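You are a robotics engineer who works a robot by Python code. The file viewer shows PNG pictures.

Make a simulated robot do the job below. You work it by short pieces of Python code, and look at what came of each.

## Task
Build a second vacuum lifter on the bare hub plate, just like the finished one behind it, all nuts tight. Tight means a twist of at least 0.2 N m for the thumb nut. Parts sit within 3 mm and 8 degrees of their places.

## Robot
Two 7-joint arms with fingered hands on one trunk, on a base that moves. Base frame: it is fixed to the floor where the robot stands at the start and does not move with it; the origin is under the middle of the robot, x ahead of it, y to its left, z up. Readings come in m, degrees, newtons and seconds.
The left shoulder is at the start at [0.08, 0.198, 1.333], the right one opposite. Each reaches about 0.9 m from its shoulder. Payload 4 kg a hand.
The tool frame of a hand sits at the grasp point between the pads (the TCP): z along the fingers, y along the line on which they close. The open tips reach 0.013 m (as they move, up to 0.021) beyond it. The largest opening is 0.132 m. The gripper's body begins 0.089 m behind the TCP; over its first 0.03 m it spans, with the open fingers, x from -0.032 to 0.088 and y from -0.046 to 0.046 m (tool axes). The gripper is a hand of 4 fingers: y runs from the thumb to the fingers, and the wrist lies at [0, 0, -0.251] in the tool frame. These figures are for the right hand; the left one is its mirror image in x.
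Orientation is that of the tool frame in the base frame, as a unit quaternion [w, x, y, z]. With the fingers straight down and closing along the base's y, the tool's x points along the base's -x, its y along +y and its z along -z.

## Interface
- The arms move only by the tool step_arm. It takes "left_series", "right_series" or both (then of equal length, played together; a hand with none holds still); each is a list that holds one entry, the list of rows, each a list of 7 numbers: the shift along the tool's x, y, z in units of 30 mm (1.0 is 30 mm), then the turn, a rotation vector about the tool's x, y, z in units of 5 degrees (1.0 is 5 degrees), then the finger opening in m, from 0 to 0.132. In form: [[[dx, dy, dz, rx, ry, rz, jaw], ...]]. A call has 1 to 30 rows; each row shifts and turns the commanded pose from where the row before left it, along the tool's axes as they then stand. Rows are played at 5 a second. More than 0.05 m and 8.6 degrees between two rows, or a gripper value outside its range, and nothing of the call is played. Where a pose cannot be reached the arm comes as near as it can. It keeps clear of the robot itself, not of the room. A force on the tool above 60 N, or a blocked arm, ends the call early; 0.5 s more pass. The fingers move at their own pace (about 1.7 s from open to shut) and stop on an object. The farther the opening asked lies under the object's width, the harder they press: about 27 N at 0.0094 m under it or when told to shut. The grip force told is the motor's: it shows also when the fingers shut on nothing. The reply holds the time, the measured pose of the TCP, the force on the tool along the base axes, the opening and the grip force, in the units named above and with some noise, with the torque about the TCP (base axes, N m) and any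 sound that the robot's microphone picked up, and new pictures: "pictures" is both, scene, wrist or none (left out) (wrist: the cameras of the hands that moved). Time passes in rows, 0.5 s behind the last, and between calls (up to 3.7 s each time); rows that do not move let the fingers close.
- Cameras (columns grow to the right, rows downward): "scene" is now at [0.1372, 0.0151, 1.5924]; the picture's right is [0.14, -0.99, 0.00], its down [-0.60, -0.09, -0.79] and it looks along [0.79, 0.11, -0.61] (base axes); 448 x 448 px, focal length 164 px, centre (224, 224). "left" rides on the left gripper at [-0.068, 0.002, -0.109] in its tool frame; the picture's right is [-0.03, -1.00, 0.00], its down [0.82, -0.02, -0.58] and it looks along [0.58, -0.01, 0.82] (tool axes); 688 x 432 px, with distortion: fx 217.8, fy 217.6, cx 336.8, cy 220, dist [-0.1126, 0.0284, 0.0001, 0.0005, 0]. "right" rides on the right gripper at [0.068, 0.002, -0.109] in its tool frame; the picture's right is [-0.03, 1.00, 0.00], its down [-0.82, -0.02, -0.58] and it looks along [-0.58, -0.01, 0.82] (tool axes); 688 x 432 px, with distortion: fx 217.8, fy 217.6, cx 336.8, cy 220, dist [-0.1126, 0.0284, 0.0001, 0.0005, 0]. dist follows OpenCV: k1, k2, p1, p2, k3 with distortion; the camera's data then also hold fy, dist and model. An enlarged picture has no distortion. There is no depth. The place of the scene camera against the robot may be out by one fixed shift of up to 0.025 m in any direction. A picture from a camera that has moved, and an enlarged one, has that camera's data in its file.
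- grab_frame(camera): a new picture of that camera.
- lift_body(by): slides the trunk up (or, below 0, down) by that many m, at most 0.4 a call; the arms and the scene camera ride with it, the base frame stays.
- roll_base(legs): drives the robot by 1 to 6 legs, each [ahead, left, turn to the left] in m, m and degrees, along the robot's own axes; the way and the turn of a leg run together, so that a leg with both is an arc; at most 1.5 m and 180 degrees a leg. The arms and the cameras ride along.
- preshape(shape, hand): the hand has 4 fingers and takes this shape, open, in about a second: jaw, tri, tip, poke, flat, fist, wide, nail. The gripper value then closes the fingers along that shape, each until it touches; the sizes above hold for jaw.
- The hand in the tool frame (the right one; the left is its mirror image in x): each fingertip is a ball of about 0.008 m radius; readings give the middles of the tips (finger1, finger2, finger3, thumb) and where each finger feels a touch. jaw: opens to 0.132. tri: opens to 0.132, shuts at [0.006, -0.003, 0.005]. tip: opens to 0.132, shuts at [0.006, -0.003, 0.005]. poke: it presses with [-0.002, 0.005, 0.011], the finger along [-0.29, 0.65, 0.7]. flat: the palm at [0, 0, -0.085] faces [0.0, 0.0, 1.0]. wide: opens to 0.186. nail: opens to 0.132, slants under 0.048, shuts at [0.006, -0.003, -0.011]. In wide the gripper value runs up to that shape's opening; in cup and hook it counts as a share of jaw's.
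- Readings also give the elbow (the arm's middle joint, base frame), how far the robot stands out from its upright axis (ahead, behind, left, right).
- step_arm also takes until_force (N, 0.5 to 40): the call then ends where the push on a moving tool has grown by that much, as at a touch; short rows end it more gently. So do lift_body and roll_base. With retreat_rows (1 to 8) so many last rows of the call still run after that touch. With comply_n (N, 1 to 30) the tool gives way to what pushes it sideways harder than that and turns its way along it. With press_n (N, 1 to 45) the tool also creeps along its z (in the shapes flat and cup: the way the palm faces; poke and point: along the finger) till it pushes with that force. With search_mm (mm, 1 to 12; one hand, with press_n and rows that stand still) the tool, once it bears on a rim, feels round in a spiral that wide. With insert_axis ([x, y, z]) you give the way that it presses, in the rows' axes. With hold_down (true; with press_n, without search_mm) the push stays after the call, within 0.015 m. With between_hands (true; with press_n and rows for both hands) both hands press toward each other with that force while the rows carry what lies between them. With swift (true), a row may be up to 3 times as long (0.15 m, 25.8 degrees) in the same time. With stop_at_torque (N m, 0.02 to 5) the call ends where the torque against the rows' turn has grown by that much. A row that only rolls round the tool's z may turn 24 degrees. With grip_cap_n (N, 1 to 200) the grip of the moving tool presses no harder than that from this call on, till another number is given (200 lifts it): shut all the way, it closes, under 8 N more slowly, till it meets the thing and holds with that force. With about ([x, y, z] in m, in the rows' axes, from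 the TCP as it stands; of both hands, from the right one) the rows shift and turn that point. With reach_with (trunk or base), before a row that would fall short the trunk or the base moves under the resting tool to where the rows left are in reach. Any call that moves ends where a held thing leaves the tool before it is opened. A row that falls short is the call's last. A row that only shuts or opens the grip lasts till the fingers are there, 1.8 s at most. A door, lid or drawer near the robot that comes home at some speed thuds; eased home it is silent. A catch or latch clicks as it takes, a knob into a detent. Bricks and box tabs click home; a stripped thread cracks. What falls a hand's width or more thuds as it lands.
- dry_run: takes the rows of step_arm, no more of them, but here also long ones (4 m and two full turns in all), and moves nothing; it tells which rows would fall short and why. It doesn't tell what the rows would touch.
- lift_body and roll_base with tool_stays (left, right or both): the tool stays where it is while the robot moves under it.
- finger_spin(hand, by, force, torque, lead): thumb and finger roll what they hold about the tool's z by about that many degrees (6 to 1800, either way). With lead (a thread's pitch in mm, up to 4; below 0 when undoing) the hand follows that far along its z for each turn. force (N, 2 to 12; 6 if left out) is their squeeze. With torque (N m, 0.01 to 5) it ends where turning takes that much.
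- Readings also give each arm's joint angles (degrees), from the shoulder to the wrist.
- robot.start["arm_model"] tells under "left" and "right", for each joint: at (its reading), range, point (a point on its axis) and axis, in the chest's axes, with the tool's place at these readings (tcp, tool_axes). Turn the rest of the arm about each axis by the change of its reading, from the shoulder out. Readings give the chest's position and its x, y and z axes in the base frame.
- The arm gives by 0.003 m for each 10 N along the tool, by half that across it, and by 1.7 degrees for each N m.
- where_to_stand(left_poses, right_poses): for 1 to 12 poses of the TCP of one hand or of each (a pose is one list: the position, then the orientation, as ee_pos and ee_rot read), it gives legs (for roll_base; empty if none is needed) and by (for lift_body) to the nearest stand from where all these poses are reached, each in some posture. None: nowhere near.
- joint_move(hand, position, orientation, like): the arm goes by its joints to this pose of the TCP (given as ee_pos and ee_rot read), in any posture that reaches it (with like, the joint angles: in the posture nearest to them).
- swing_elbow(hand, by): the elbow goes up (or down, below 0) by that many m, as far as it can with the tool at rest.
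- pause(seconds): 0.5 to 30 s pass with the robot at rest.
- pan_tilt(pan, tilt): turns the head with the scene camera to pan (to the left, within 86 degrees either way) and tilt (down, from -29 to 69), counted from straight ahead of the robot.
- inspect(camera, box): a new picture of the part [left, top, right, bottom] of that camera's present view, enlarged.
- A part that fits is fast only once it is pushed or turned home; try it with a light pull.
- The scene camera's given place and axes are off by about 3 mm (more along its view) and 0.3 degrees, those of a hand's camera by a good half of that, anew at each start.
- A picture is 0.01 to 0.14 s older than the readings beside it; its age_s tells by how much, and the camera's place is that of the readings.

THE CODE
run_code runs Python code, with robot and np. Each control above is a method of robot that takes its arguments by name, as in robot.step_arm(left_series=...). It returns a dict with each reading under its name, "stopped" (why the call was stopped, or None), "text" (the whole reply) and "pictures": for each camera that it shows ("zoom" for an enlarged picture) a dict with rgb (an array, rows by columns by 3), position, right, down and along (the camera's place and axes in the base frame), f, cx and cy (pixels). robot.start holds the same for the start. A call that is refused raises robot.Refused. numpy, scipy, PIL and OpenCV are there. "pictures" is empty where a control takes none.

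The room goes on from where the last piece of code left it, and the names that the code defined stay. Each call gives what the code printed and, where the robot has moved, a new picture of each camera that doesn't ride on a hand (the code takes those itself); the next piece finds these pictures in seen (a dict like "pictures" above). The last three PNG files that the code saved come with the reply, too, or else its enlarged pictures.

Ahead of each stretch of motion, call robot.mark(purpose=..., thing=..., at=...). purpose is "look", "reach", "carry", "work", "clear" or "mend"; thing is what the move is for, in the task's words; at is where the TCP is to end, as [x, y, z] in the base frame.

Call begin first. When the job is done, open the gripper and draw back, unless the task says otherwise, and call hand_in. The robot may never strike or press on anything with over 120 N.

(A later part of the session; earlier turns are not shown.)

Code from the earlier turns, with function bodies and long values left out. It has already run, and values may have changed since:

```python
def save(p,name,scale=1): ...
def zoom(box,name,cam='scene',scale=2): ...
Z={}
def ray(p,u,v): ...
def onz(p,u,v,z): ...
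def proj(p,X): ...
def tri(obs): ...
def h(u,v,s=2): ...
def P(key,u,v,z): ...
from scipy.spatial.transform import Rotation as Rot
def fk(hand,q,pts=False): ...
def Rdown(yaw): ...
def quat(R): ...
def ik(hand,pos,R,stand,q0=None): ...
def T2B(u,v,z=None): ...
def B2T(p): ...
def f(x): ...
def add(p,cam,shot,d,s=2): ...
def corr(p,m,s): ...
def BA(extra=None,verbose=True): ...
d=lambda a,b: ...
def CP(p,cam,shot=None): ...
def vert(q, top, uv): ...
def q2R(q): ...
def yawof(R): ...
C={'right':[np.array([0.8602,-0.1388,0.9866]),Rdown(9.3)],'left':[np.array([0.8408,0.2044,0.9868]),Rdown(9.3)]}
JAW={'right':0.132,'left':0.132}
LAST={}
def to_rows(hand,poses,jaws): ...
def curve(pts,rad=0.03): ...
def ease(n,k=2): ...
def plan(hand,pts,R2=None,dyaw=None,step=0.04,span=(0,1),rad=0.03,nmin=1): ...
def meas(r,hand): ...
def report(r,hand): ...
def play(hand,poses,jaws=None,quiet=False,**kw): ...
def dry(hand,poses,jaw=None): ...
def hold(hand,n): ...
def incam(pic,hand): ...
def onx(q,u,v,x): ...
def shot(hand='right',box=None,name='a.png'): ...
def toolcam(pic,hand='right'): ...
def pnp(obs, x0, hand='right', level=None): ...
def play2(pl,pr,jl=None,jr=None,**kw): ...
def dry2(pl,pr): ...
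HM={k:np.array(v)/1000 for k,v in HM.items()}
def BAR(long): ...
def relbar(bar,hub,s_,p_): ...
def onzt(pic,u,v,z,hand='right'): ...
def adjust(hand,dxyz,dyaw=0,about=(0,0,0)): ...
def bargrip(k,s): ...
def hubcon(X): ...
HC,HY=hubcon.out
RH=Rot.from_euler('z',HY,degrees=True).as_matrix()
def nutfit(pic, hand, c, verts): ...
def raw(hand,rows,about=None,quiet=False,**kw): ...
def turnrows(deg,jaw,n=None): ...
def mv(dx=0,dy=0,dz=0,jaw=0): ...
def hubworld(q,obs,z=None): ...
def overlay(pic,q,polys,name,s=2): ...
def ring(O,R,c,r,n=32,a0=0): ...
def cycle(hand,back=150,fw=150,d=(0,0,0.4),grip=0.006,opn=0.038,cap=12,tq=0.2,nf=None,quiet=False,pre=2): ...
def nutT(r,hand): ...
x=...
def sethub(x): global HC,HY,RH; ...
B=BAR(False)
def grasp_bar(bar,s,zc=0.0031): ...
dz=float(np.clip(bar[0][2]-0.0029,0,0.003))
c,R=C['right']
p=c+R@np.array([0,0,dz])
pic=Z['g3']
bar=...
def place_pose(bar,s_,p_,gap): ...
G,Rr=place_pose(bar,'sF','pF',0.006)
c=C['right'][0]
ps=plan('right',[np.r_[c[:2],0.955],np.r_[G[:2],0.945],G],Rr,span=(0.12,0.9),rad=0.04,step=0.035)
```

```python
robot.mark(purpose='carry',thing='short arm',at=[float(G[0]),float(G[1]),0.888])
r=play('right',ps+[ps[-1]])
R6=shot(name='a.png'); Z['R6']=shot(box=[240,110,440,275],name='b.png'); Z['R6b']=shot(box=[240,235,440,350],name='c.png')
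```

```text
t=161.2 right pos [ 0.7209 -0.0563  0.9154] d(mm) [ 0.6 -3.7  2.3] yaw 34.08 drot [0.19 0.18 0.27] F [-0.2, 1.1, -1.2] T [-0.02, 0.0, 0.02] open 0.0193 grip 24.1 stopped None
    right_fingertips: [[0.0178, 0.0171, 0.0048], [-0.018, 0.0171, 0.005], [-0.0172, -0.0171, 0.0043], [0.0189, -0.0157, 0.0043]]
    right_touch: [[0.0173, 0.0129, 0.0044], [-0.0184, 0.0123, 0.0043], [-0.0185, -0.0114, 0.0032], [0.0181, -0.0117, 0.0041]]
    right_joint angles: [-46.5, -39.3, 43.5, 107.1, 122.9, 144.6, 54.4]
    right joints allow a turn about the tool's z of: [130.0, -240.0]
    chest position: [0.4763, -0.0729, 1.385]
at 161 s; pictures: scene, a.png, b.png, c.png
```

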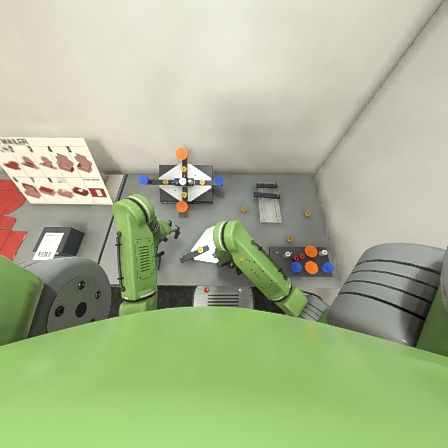

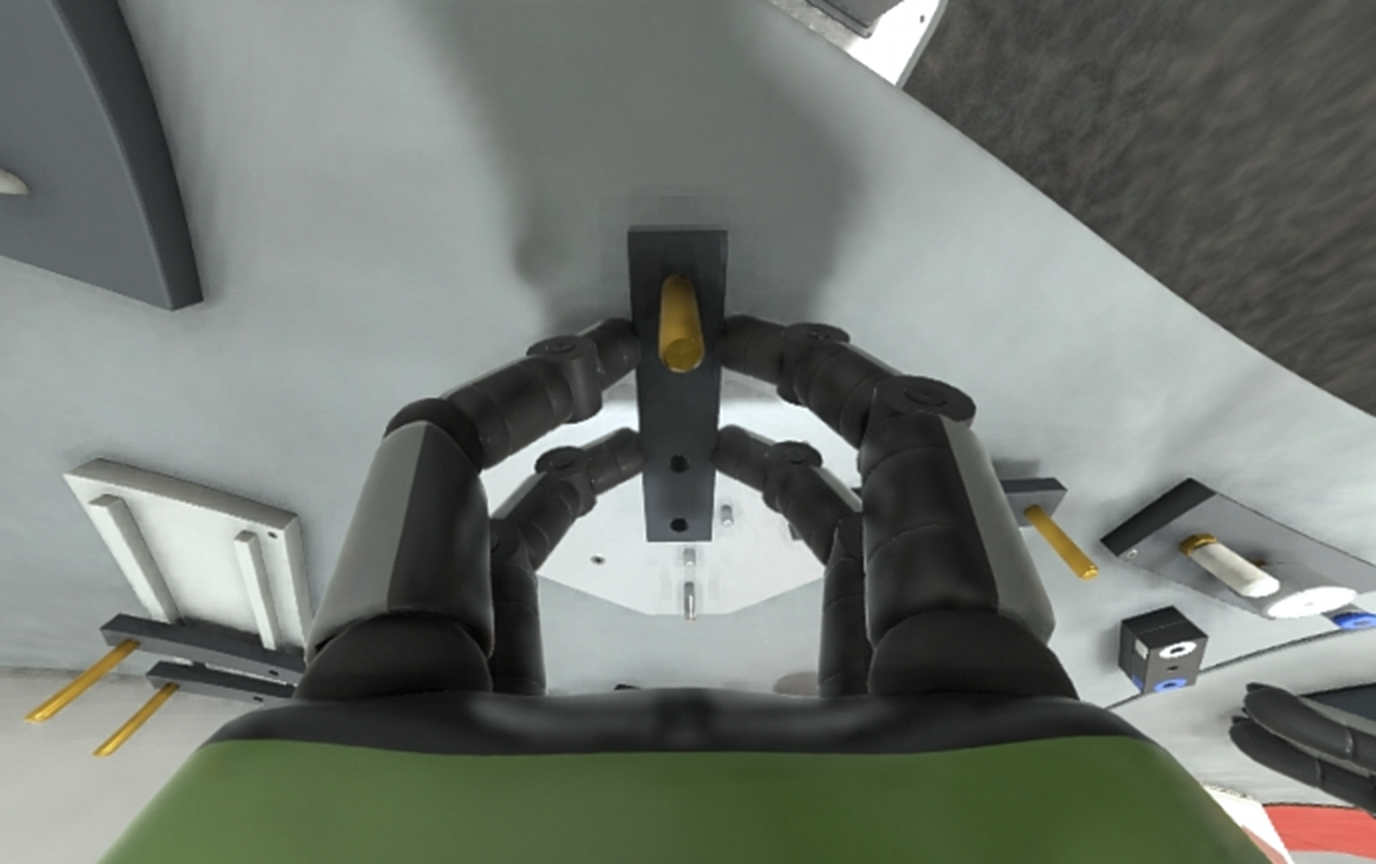

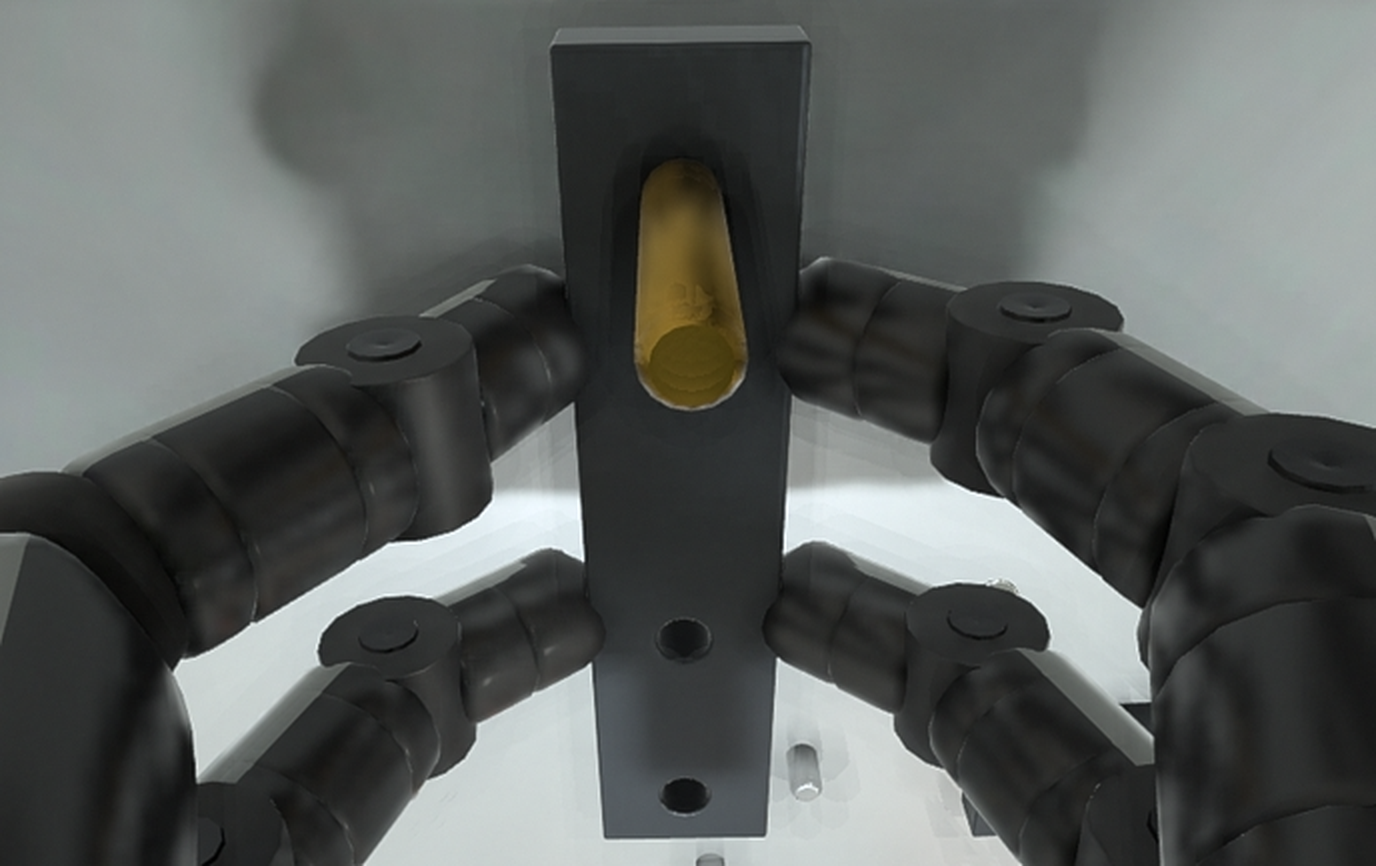

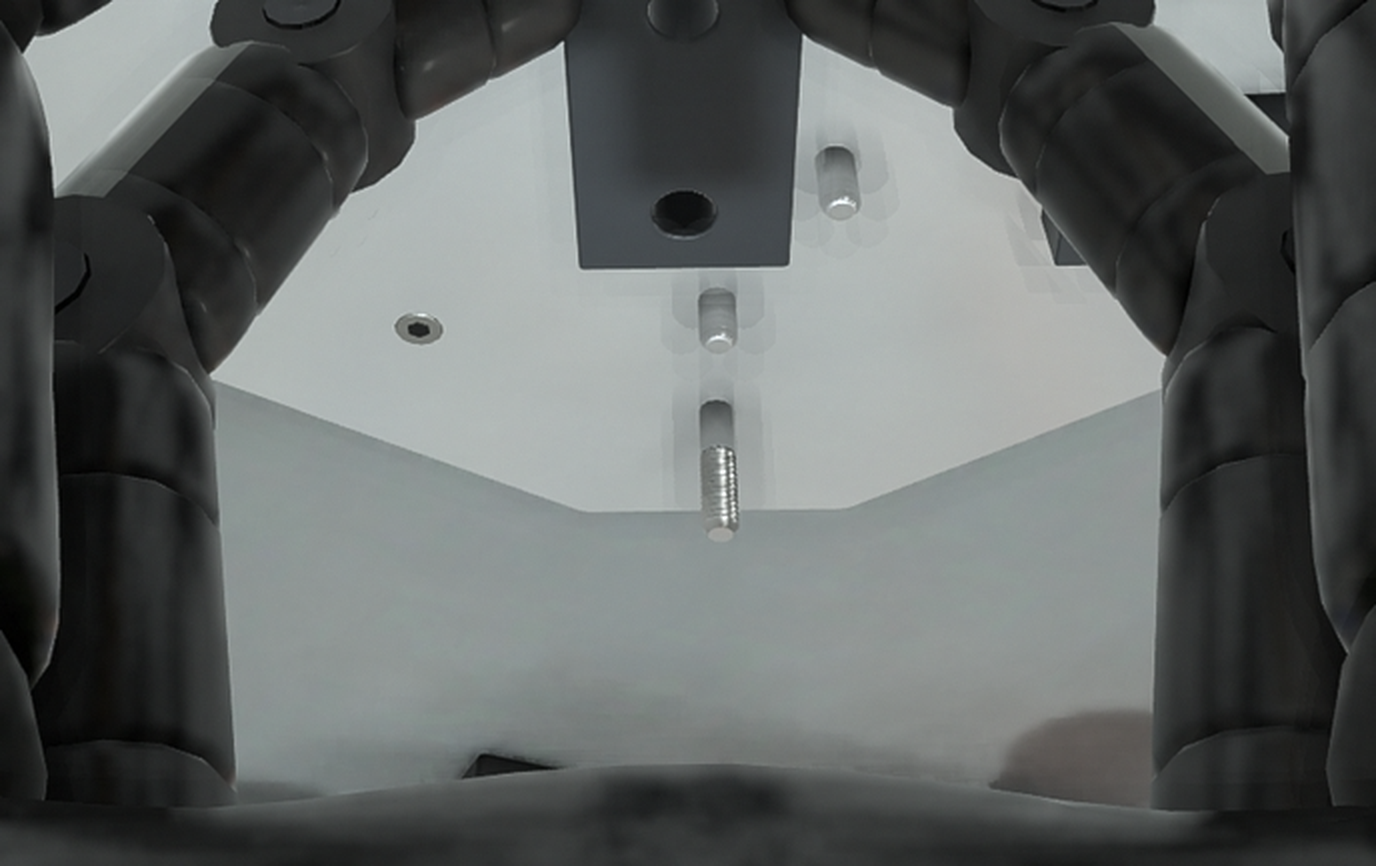

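```python
Z['R6c']=shot(box=[285,165,405,240],name='a.png')
Z['R6d']=shot(box=[490,225,590,300],name='b.png')
Z['R6e']=shot(box=[280,240,400,315],name='c.png')
```

```text
at 161 s; pictures: a.png, b.png, c.png
```

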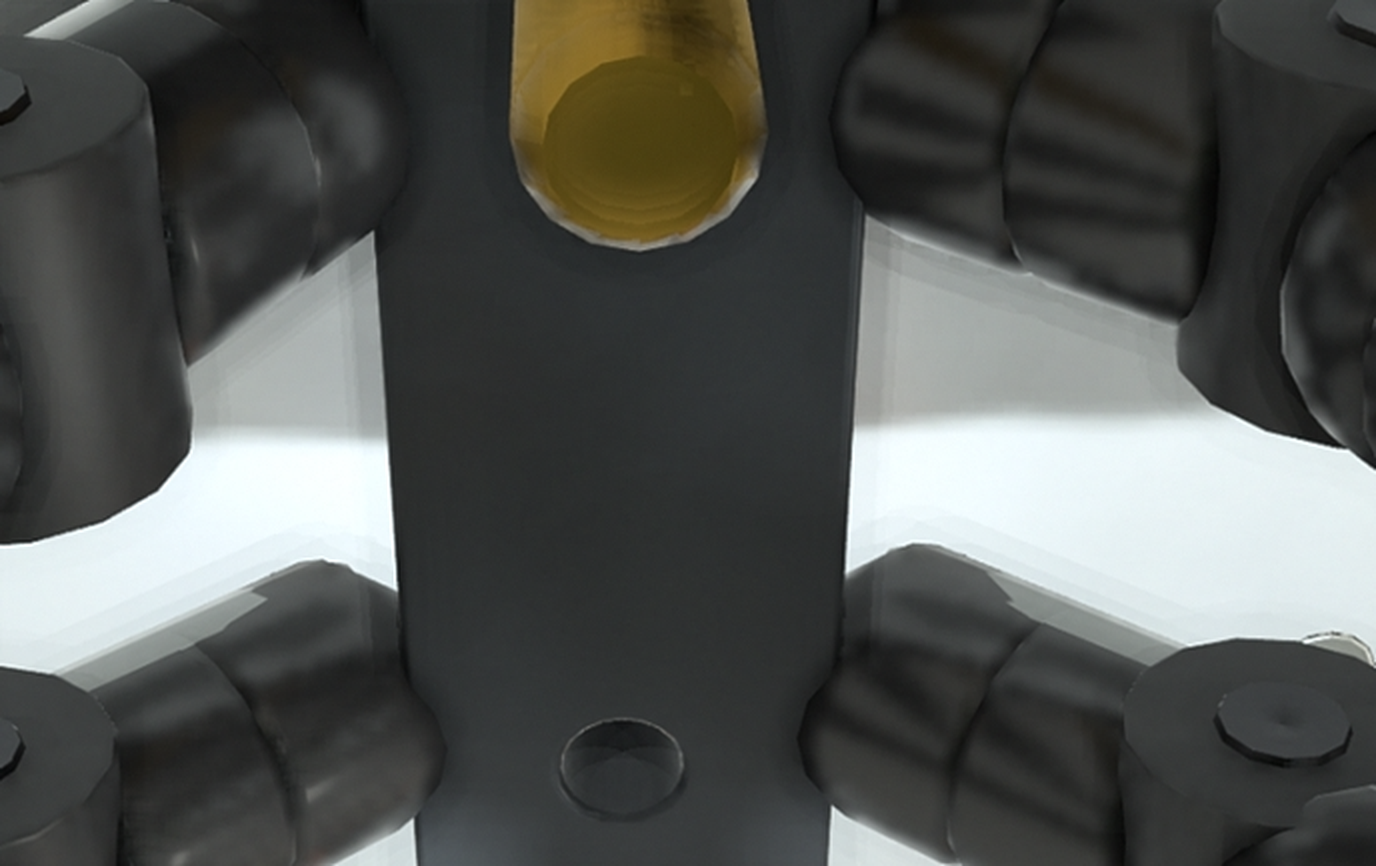

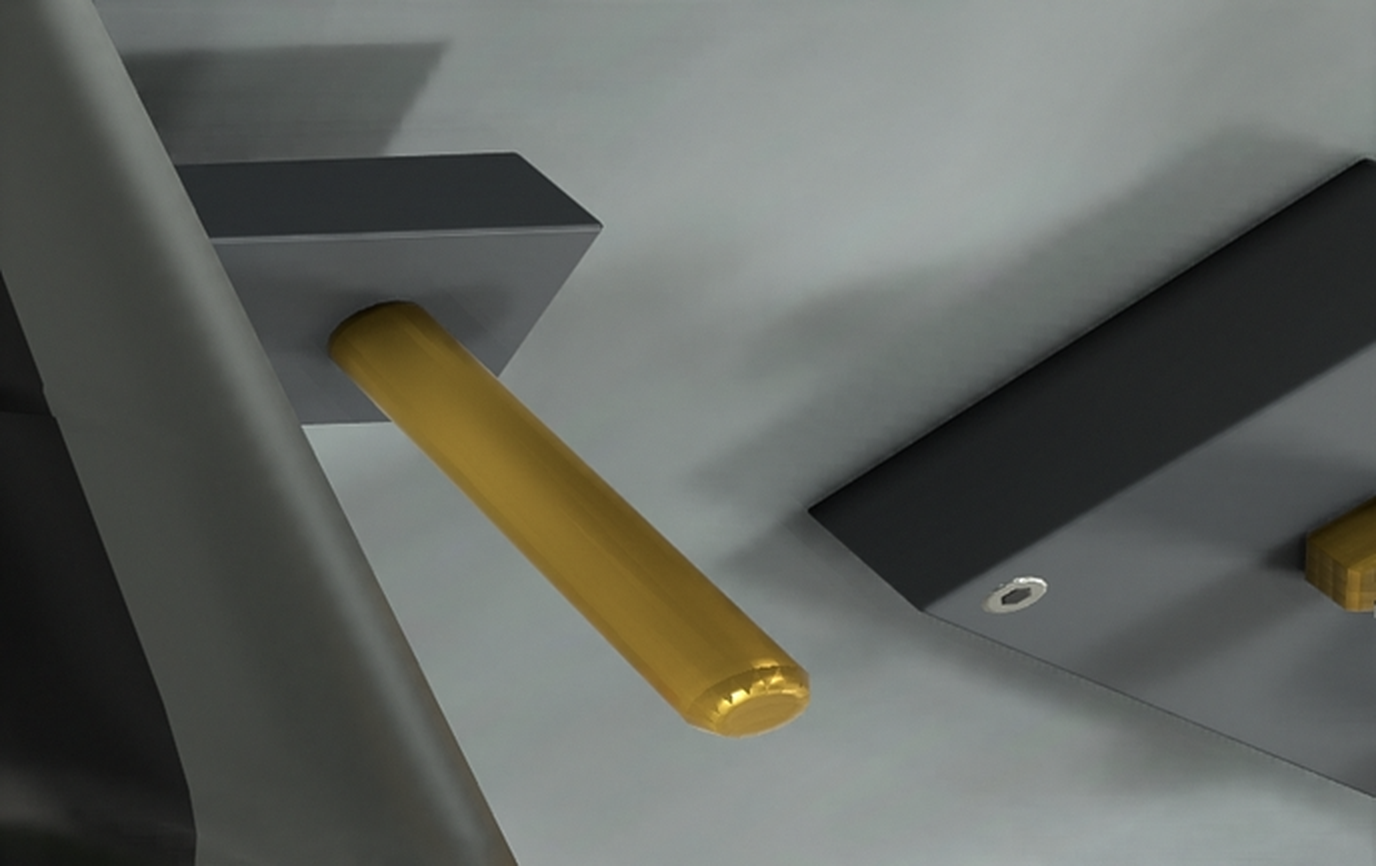

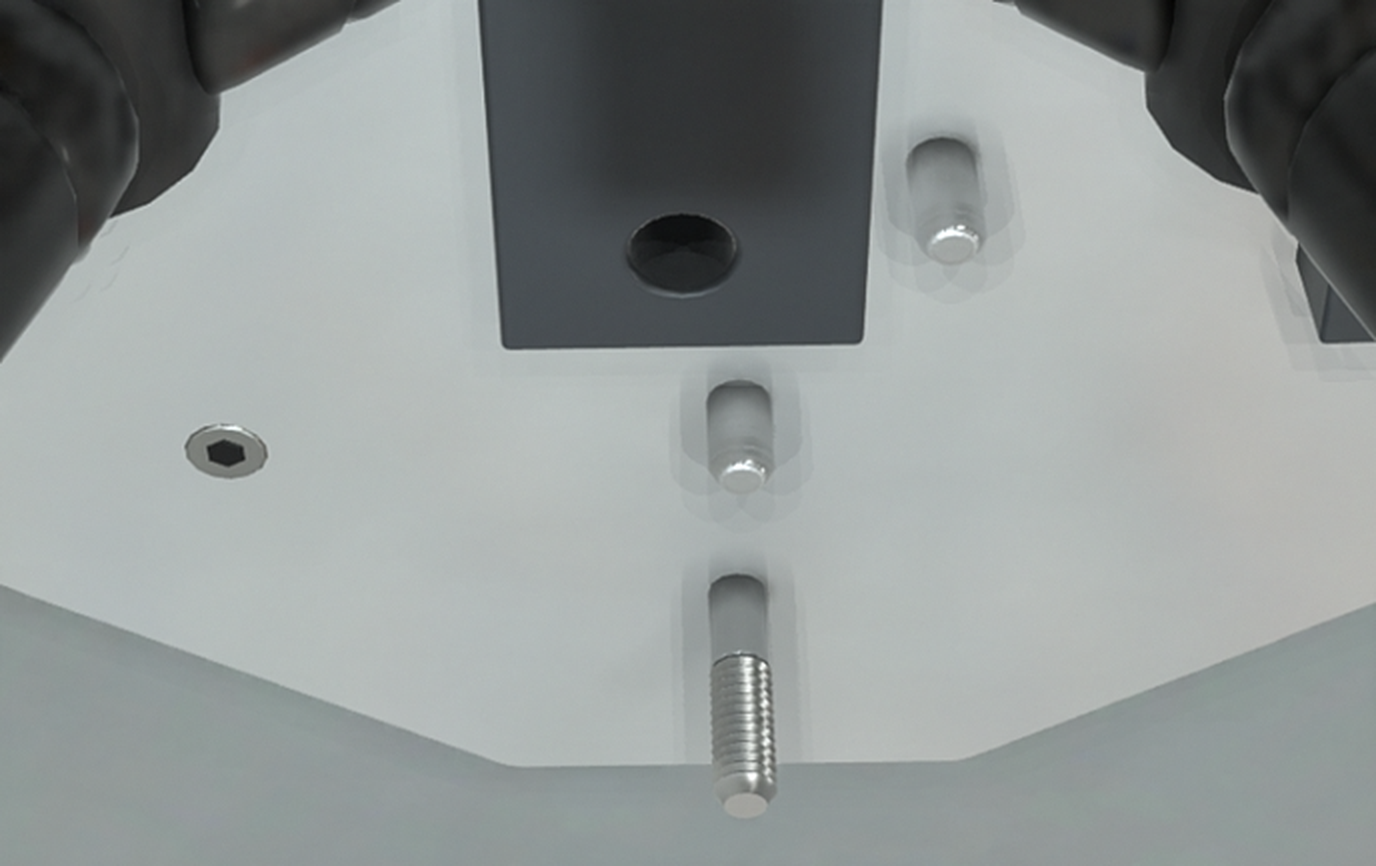

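```python
V=lambda *a: np.array(a,float)/1000
e_=Z['R6e']
ho=[(e_,HM['cL'],953,245),(e_,HM['pB'],743,480),(e_,HM['sB'],745,805),(e_,HM['scrB'],226,452),(e_,V(27,0,0),739,379),(e_,V(55,0,0),737,574),(e_,V(-3,17,0),943,137),(Z['R6c'],V(-39.6,48,0),1335,632)]
bar=pnp([(e_,B['h1'],682,254),(Z['R6c'],B['h2'],621,768),(Z['R6c'],B['t'],640,146),(e_,B['iL'],502,349),(e_,B['iR'],863,344),(Z['R6'],B['oL'],551,45),(Z['R6'],B['oR'],812,41)],[-0.05,0,0.003,180],level=0.005)
for sel in (ho,ho[:4]+ho[-1:],ho+[(e_,HM['kBR'],512,767),(e_,HM['kBL'],962,760)],ho+[(Z['R6d'],HM['tL'],760,713)]):
    hub=pnp(sel,[-0.08,0,0.04,0],level=0.003); e=relbar(bar,hub,'sF','pF')
```

```text
pnp [-48.19   0.77   0.48] yaw,tilt [179.15   0.45   0.16] rms 0.9
pnp [-78.8    5.48  39.52] yaw,tilt [-0.26 -0.06 -0.03] rms 0.9
h2 bottom minus sF top (hub frame, mm) [-0.59 -4.61  8.16]
h1 bottom minus pF top (hub frame, mm) [-0.59 -4.89 21.96]
bar axes in hub frame [[-0.9999  0.0102  0.0033]
 [-0.0101 -0.9999  0.0091]
 [ 0.0034  0.009   1.    ]]
pnp [-78.83   5.5   39.42] yaw,tilt [-0.19 -0.14 -0.09] rms 0.76
h2 bottom minus sF top (hub frame, mm) [-0.6  -4.51  8.11]
h1 bottom minus pF top (hub frame, mm) [-0.6  -4.83 21.89]
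bar axes in hub frame [[-0.9999  0.0115  0.0043]
 [-0.0115 -0.9999  0.0103]
 [ 0.0044  0.0103  0.9999]]
pnp [-79.01   5.5   39.72] yaw,tilt [-0.34  0.08  0.14] rms 1.11
h2 bottom minus sF top (hub frame, mm) [-0.89 -4.78  8.17]
h1 bottom minus pF top (hub frame, mm) [-0.89 -5.03 22.06]
bar axes in hub frame [[-1.      0.0089  0.0004]
 [-0.0089 -0.9999  0.0064]
 [ 0.0004  0.0064  1.    ]]
pnp [-78.6    5.41  39.34] yaw,tilt [-0.07  0.26  0.03] rms 1.33
h2 bottom minus sF top (hub frame, mm) [-0.45 -4.5   7.88]
h1 bottom minus pF top (hub frame, mm) [-0.45 -4.88 21.72]
bar axes in hub frame [[-0.9999  0.0136  0.0022]
 [-0.0136 -0.9999  0.0034]
 [ 0.0023  0.0034  1.    ]]
at 161 s; pictures: none, as the robot has not moved
```

```python
def insert(hand,dxy,dyaw,about,z1,z2,force=6,fine=0.003):
    c,R0=C[hand]; p,R=adjust(hand,np.r_[dxy[:2],0],dyaw,about)
    n=max(2,int(np.ceil(np.linalg.norm(dxy[:2])/0.002))); ps=[]
    for t in ease(n,1):
        pp,RR=adjust(hand,np.r_[np.array(dxy[:2])*t,-z1*t],dyaw*t,about); ps.append((pp,RR))
    m=int(np.ceil((z2-z1)/fine)); ps+=[(p-[0,0,z1+(z2-z1)*(i+1)/m],R) for i in range(m)]
    r=play(hand,ps+[ps[-1]],until_force=force)
    if r['stopped']:
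        C[hand]=[np.r_[p[:2],r[hand+'_ee_pos'][2]],R]
    return r
r=insert('right',RH@V(0.65,4.6,0),0.6,bar[0]+bar[1]@B['h2'],0.003,0.0275)
Z['R7']=shot(box=[280,200,400,285],name='a.png'); Z['R7b']=shot(box=[270,245,410,335],name='b.png')
```

```text
t=164.2 right pos [ 0.7192 -0.0502  0.8927] d(mm) [ 0.8 -1.6  7.1] yaw 34.30 drot [ 0.18  0.18 -0.11] F [1.3, -2.5, 0.7] T [0.0, -0.04, -0.07] open 0.0194 grip 24.0 stopped stopped in row 12 (right hand): the force on the tool changed by as much as was asked; the commanded pose now lies on the row's line, as far along as the tool got
    right_fingertips: [[0.0178, 0.0171, 0.0048], [-0.018, 0.0156, 0.0045], [-0.0172, -0.0171, 0.0043], [0.0189, -0.0157, 0.0043]]
    right_touch: [[0.0183, 0.0131, 0.0053], [-0.0181, 0.0113, 0.004], [-0.019, -0.0128, 0.0043], [0.0185, -0.0112, 0.0045]]
    right_joint angles: [-48.0, -36.0, 37.9, 106.7, 127.0, 139.0, 59.8]
    right joints allow a turn about the tool's z of: [120.0, -240.0]
    chest position: [0.4768, -0.0734, 1.3849]
    stopped in row 12 (right hand): the force on the tool changed by as much as was asked; the commanded pose now lies on the row's line, as far along as the tool got
at 164 s; pictures: scene, a.png, b.png
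```

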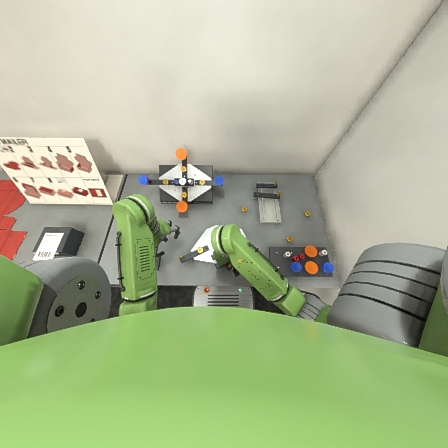

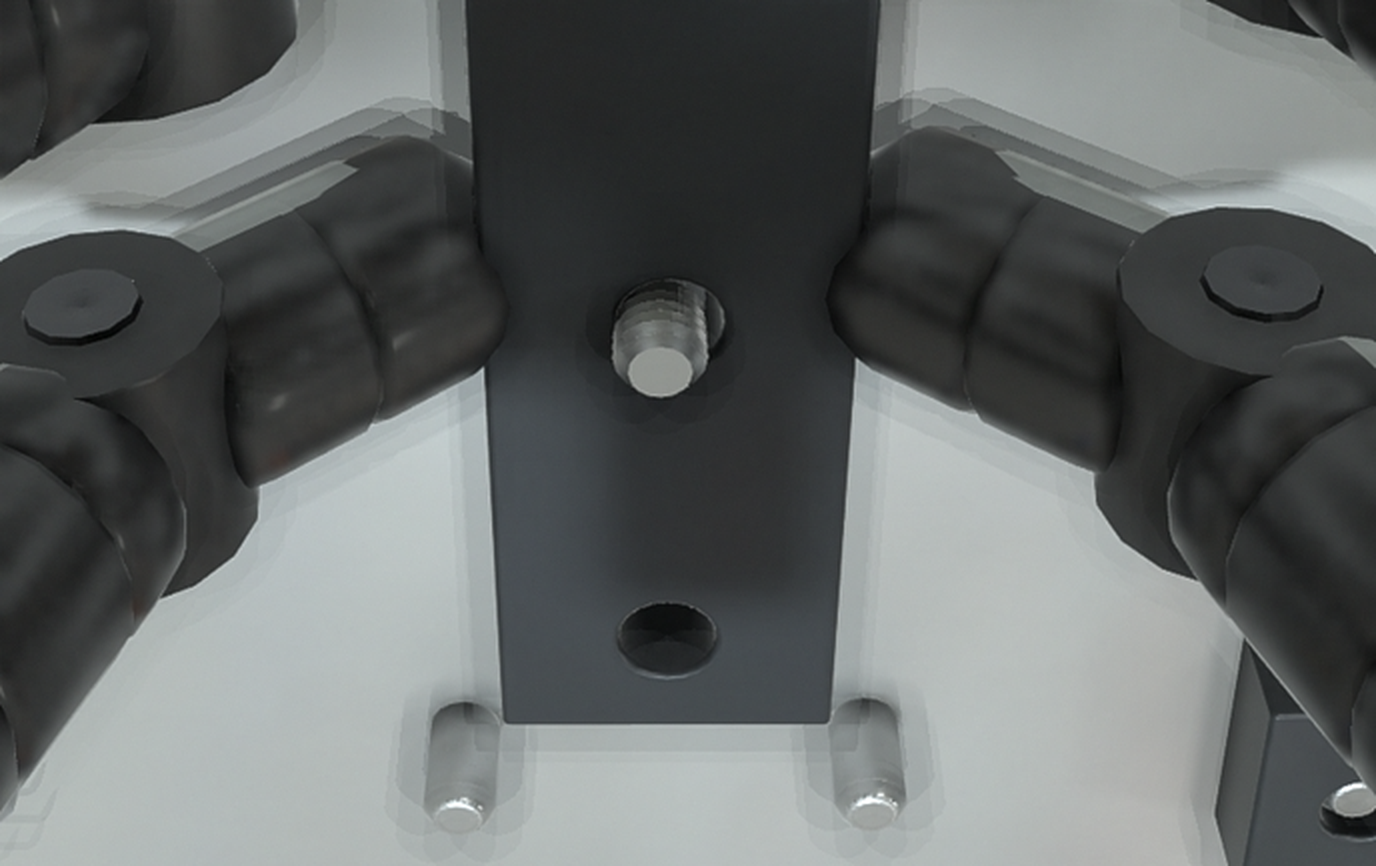

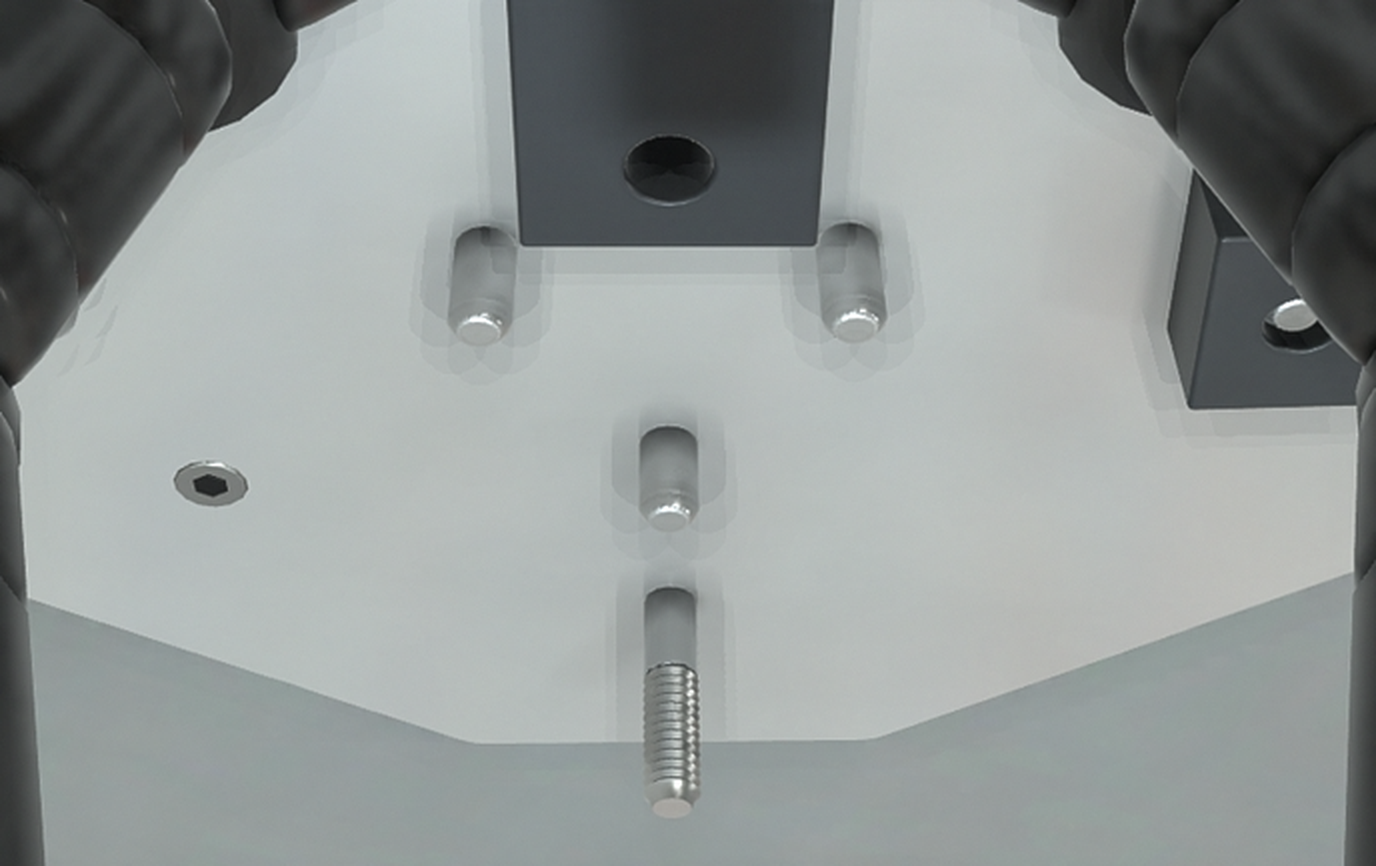

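```python
a_,b_=Z['R7'],Z['R7b']
bar=pnp([(a_,B['h1'],667,640),(a_,B['h2'],671,322),(a_,B['iL'],502,724),(a_,B['iR'],831,723),(Z['R6c'],B['t'],640,146),(Z['R6'],B['oL'],551,45),(Z['R6'],B['oR'],812,41)],[-0.05,0,0.003,180],level=0.005)
hub=pnp([(a_,HM['sF'],660,372),(a_,HM['cL'],874,813),(a_,HM['cR'],458,817),(b_,HM['pB'],669,520),(b_,HM['sB'],672,808),(b_,HM['scrB'],211,484),(b_,HM['pL'],1297,315)],[-0.08,0,0.02,0],level=0.003)
e=relbar(bar,hub,'sF','pF')
```

```text
pnp [-48.07  -0.28  -0.22] yaw,tilt [178.48   0.55   0.  ] rms 1.33
pnp [-78.2   -1.05  17.9 ] yaw,tilt [-0.85 -0.    0.02] rms 0.72
h2 bottom minus sF top (hub frame, mm) [ -0.13   0.56 -12.9 ]
h1 bottom minus pF top (hub frame, mm) [-0.13  0.24  1.01]
bar axes in hub frame [[-0.9999  0.0117 -0.0005]
 [-0.0117 -0.9999  0.0096]
 [-0.0004  0.0097  1.    ]]
at 164 s; pictures: none, as the robot has not moved
```

```python
C['right'][0][2]=0.8920
c,R=C['right']; p=c+RH@V(0.1,-0.85,0.4)
ps=[(p,R),(p,R)]+[(p-[0,0,z],R) for z in (0.0012,0.0026,0.004,0.0052,0.0052)]
r=play('right',ps,until_force=7)
Z['R7']=shot(box=[280,200,400,285],name='a.png')
```

```text
t=165.9 right pos [ 0.7195 -0.0503  0.8922] d(mm) [ 0.5 -1.   5. ] yaw 34.33 drot [ 0.51 -0.08 -0.08] F [0.3, 0.0, 1.9] T [0.02, 0.0, 0.02] open 0.0194 grip 24.0 stopped stopped in row 6 (right hand): the force on the tool changed by as much as was asked; the commanded pose now lies on the row's line, as far along as the tool got
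    right_fingertips: [[0.0178, 0.0171, 0.0048], [-0.018, 0.0156, 0.0045], [-0.0172, -0.0171, 0.0043], [0.0189, -0.0157, 0.0043]]
    right_touch: [[0.0188, 0.0134, 0.0048], [-0.0176, 0.0118, 0.0041], [-0.0184, -0.0118, 0.0037], [0.018, -0.0113, 0.0048]]
    right_joint angles: [-47.9, -36.1, 37.3, 107.2, 127.5, 138.2, 60.2]
    right joints allow a turn about the tool's z of: [120.0, -240.0]
    chest position: [0.476, -0.0731, 1.3849]
    stopped in row 6 (right hand): the force on the tool changed by as much as was asked; the commanded pose now lies on the row's line, as far along as the tool got
at 166 s; pictures: scene, a.png
```

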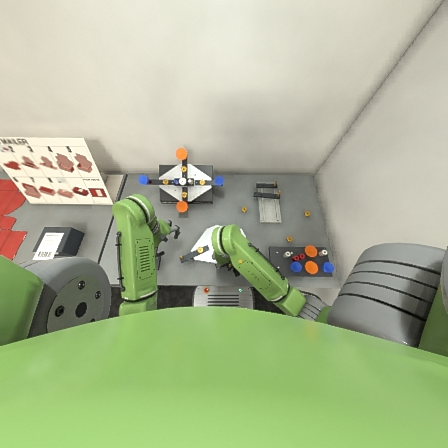

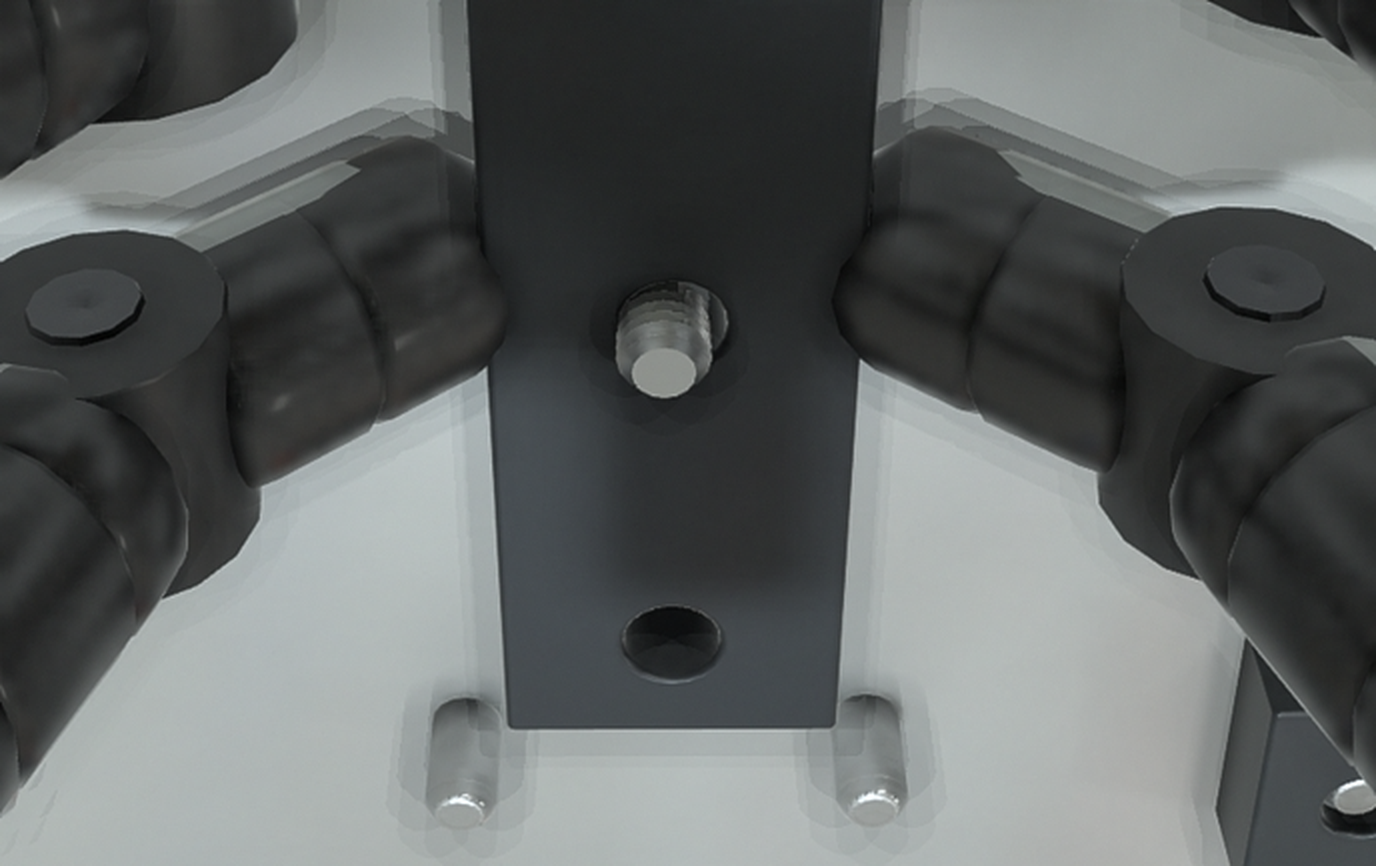

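```python
C['right'][0][2]=0.8920
p,R=adjust('right',RH@V(0,-0.6,1.0),0.35,bar[0]+bar[1]@B['h2'])
ps=[(p,R),(p,R)]+[(p-[0,0,z],R) for z in (0.0012,0.0026,0.004,0.0056,0.0056)]
r=play('right',ps,until_force=7)
Z['R7']=shot(box=[280,200,400,285],name='a.png')
```

```text
t=167.6 right pos [ 0.7187 -0.0515  0.8884] d(mm) [-0.7 -1.6  1. ] yaw 34.80 drot [-0.03  0.11  0.05] F [1.5, 0.0, 0.4] T [-0.03, -0.04, -0.03] open 0.0194 grip 23.6 stopped None
    right_fingertips: [[0.0178, 0.0171, 0.0048], [-0.018, 0.0156, 0.0045], [-0.0172, -0.0171, 0.0043], [0.0189, -0.0157, 0.0043]]
    right_touch: [[0.0187, 0.0138, 0.0053], [-0.0183, 0.0119, 0.004], [-0.0191, -0.012, 0.0044], [0.0179, -0.0115, 0.005]]
    right_joint angles: [-48.0, -35.6, 37.1, 106.4, 127.4, 138.2, 59.8]
    right joints allow a turn about the tool's z of: [120.0, -240.0]
    chest position: [0.4766, -0.0728, 1.385]
at 168 s; pictures: scene, a.png
```

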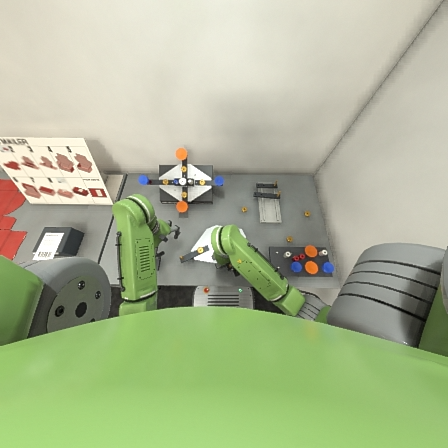

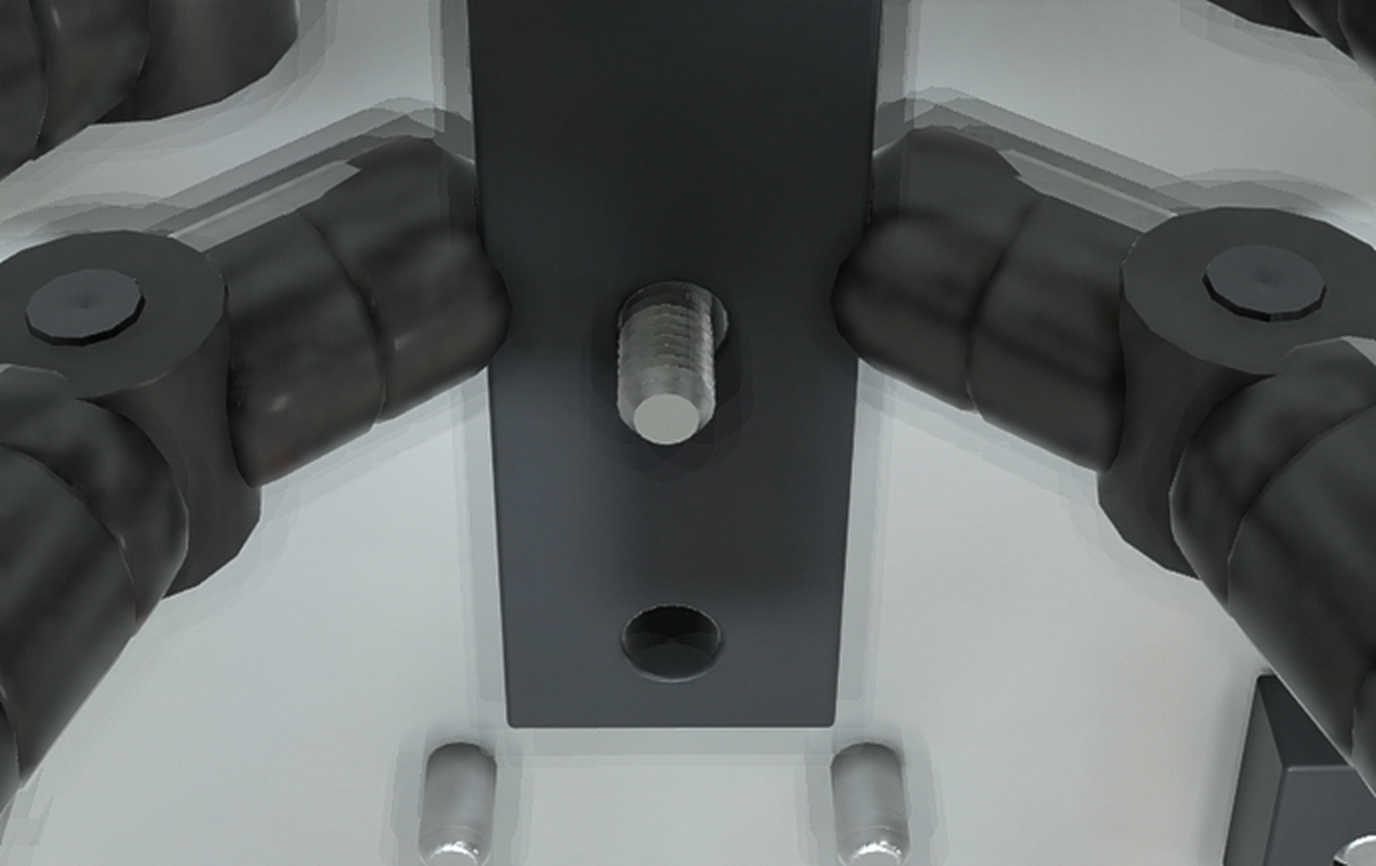

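```python
robot.mark(purpose='clear',thing='short arm',at=[0.719,-0.051,0.95])
c,R=C['right']
r=play('right',[(c,R)]*3+[(c+[0,0,z],R) for z in (0.002,0.006)],0.040)
Z['R7']=shot(box=[260,200,420,310],name='a.png')
```

```text
t=169.9 right pos [ 0.7186 -0.052   0.8943] d(mm) [-0.8 -2.1  0.9] yaw 34.91 drot [-0.07  0.22  0.15] F [-0.2, 0.3, 0.2] T [-0.03, 0.01, 0.02] open 0.0401 grip 0.1 stopped None
    right_fingertips: [[0.0184, 0.0284, 0.0046], [-0.0181, 0.0279, 0.0052], [-0.0179, -0.0284, 0.0048], [0.0192, -0.0281, 0.0051]]
    right_joint angles: [-47.8, -36.2, 38.3, 106.4, 126.3, 139.8, 58.4]
    right joints allow a turn about the tool's z of: [120.0, -240.0]
    chest position: [0.4761, -0.0729, 1.385]
at 170 s; pictures: scene, a.png
```

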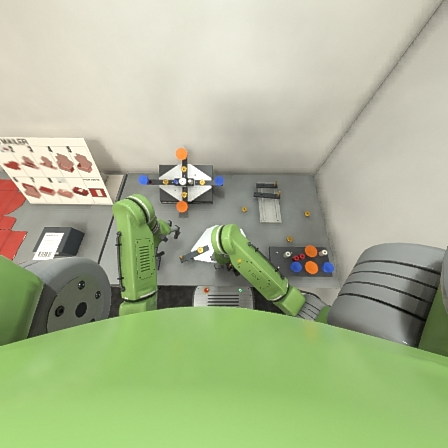

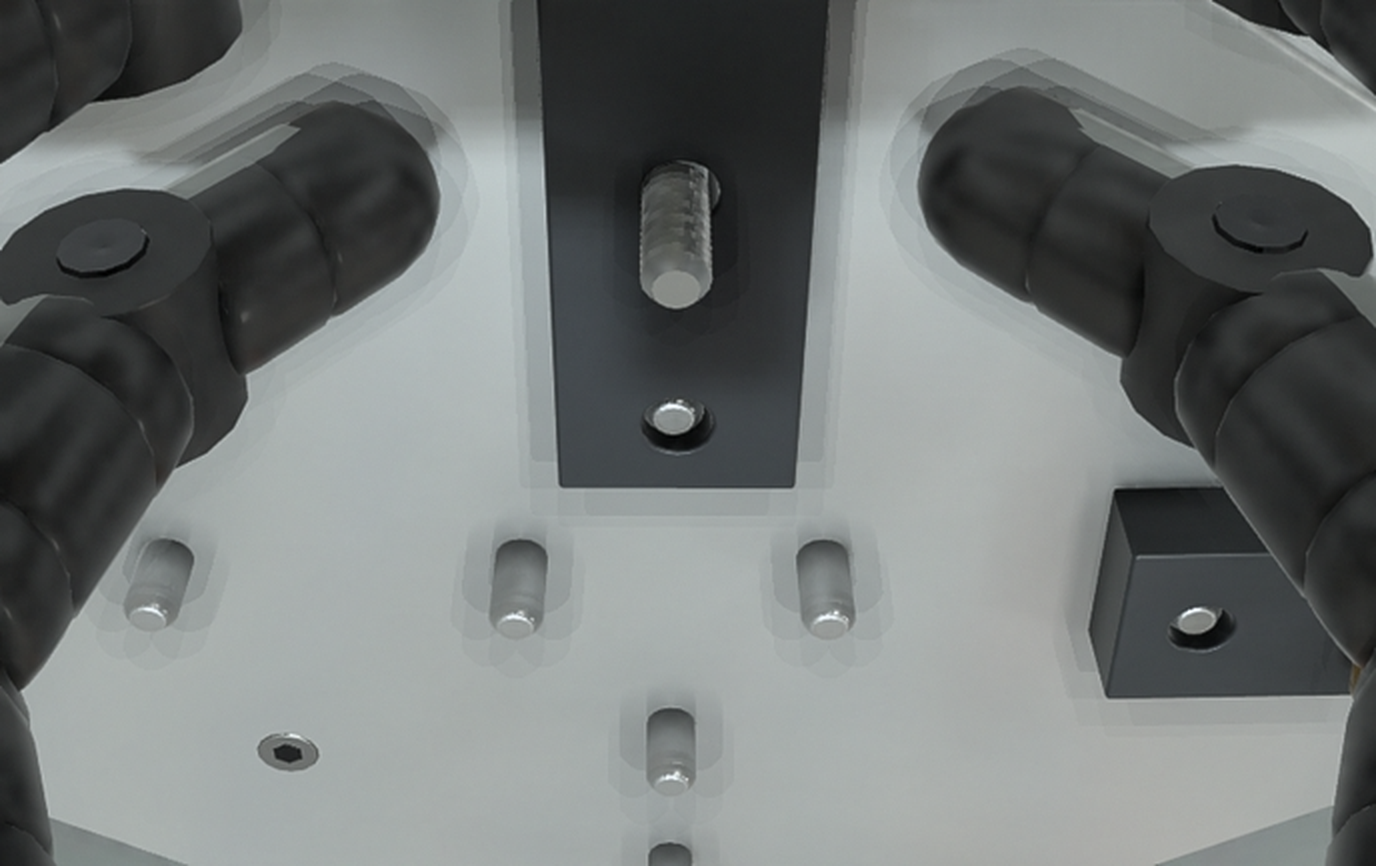

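```python
C['right'][0]=C['right'][0]+[-0.0005,-0.0015,0.001]
G,ang=bargrip('a2',0.060); Gr=np.r_[G[:2],0.945]; Rr=Rdown(ang); print(ang)
c=C['right'][0]
ps=plan('right',[np.r_[c[:2],0.965],Gr+[0,0,0.025],Gr],Rr,dyaw=ang-yawof(C['right'][1]),span=(0.13,0.95),rad=0.03); print(len(ps))
def ok(hand,poses,jaw=None):
    ps=poses if len(poses)<=30 else poses[::2]+[poses[-1]]
    t=robot.dry_run(**{hand+'_series':[to_rows(hand,ps,[JAW[hand] if jaw is None else jaw]*len(ps))]})['text'].split('\n')[0]
    if t!='every row is in reach': print(t)
    return t=='every row is in reach'
if ok('right',ps):
    robot.mark(purpose='reach',thing='long arm',at=[float(G[0]),float(G[1]),0.895])
    r=play('right',ps+[ps[-1]],[0.04]*6+[0.033]*(len(ps)-5))
    R8=shot(name='a.png'); Z['R8']=shot(box=[240,50,440,270],name='b.png')
```

```text
-87.14275828470564
20
t=175.3 right pos [ 1.0653 -0.2081  0.941 ] d(mm) [ 0.8 -2.  -4. ] yaw -87.00 drot [-0.08  0.08  0.14] F [0.1, 0.2, -0.1] T [0.01, -0.03, -0.01] open 0.0337 grip 0.1 stopped None
    right_fingertips: [[0.0178, 0.0242, 0.0056], [-0.0183, 0.0249, 0.0048], [-0.018, -0.0237, 0.0045], [0.0183, -0.0244, 0.0051]]
    right_joint angles: [3.4, 14.4, 26.4, 67.9, 126.4, 139.5, 129.3]
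    right joints allow a turn about the tool's z of: [50.0, -320.0]
    chest position: [0.4792, -0.0748, 1.3962]
at 175 s; pictures: scene, a.png, b.png
```

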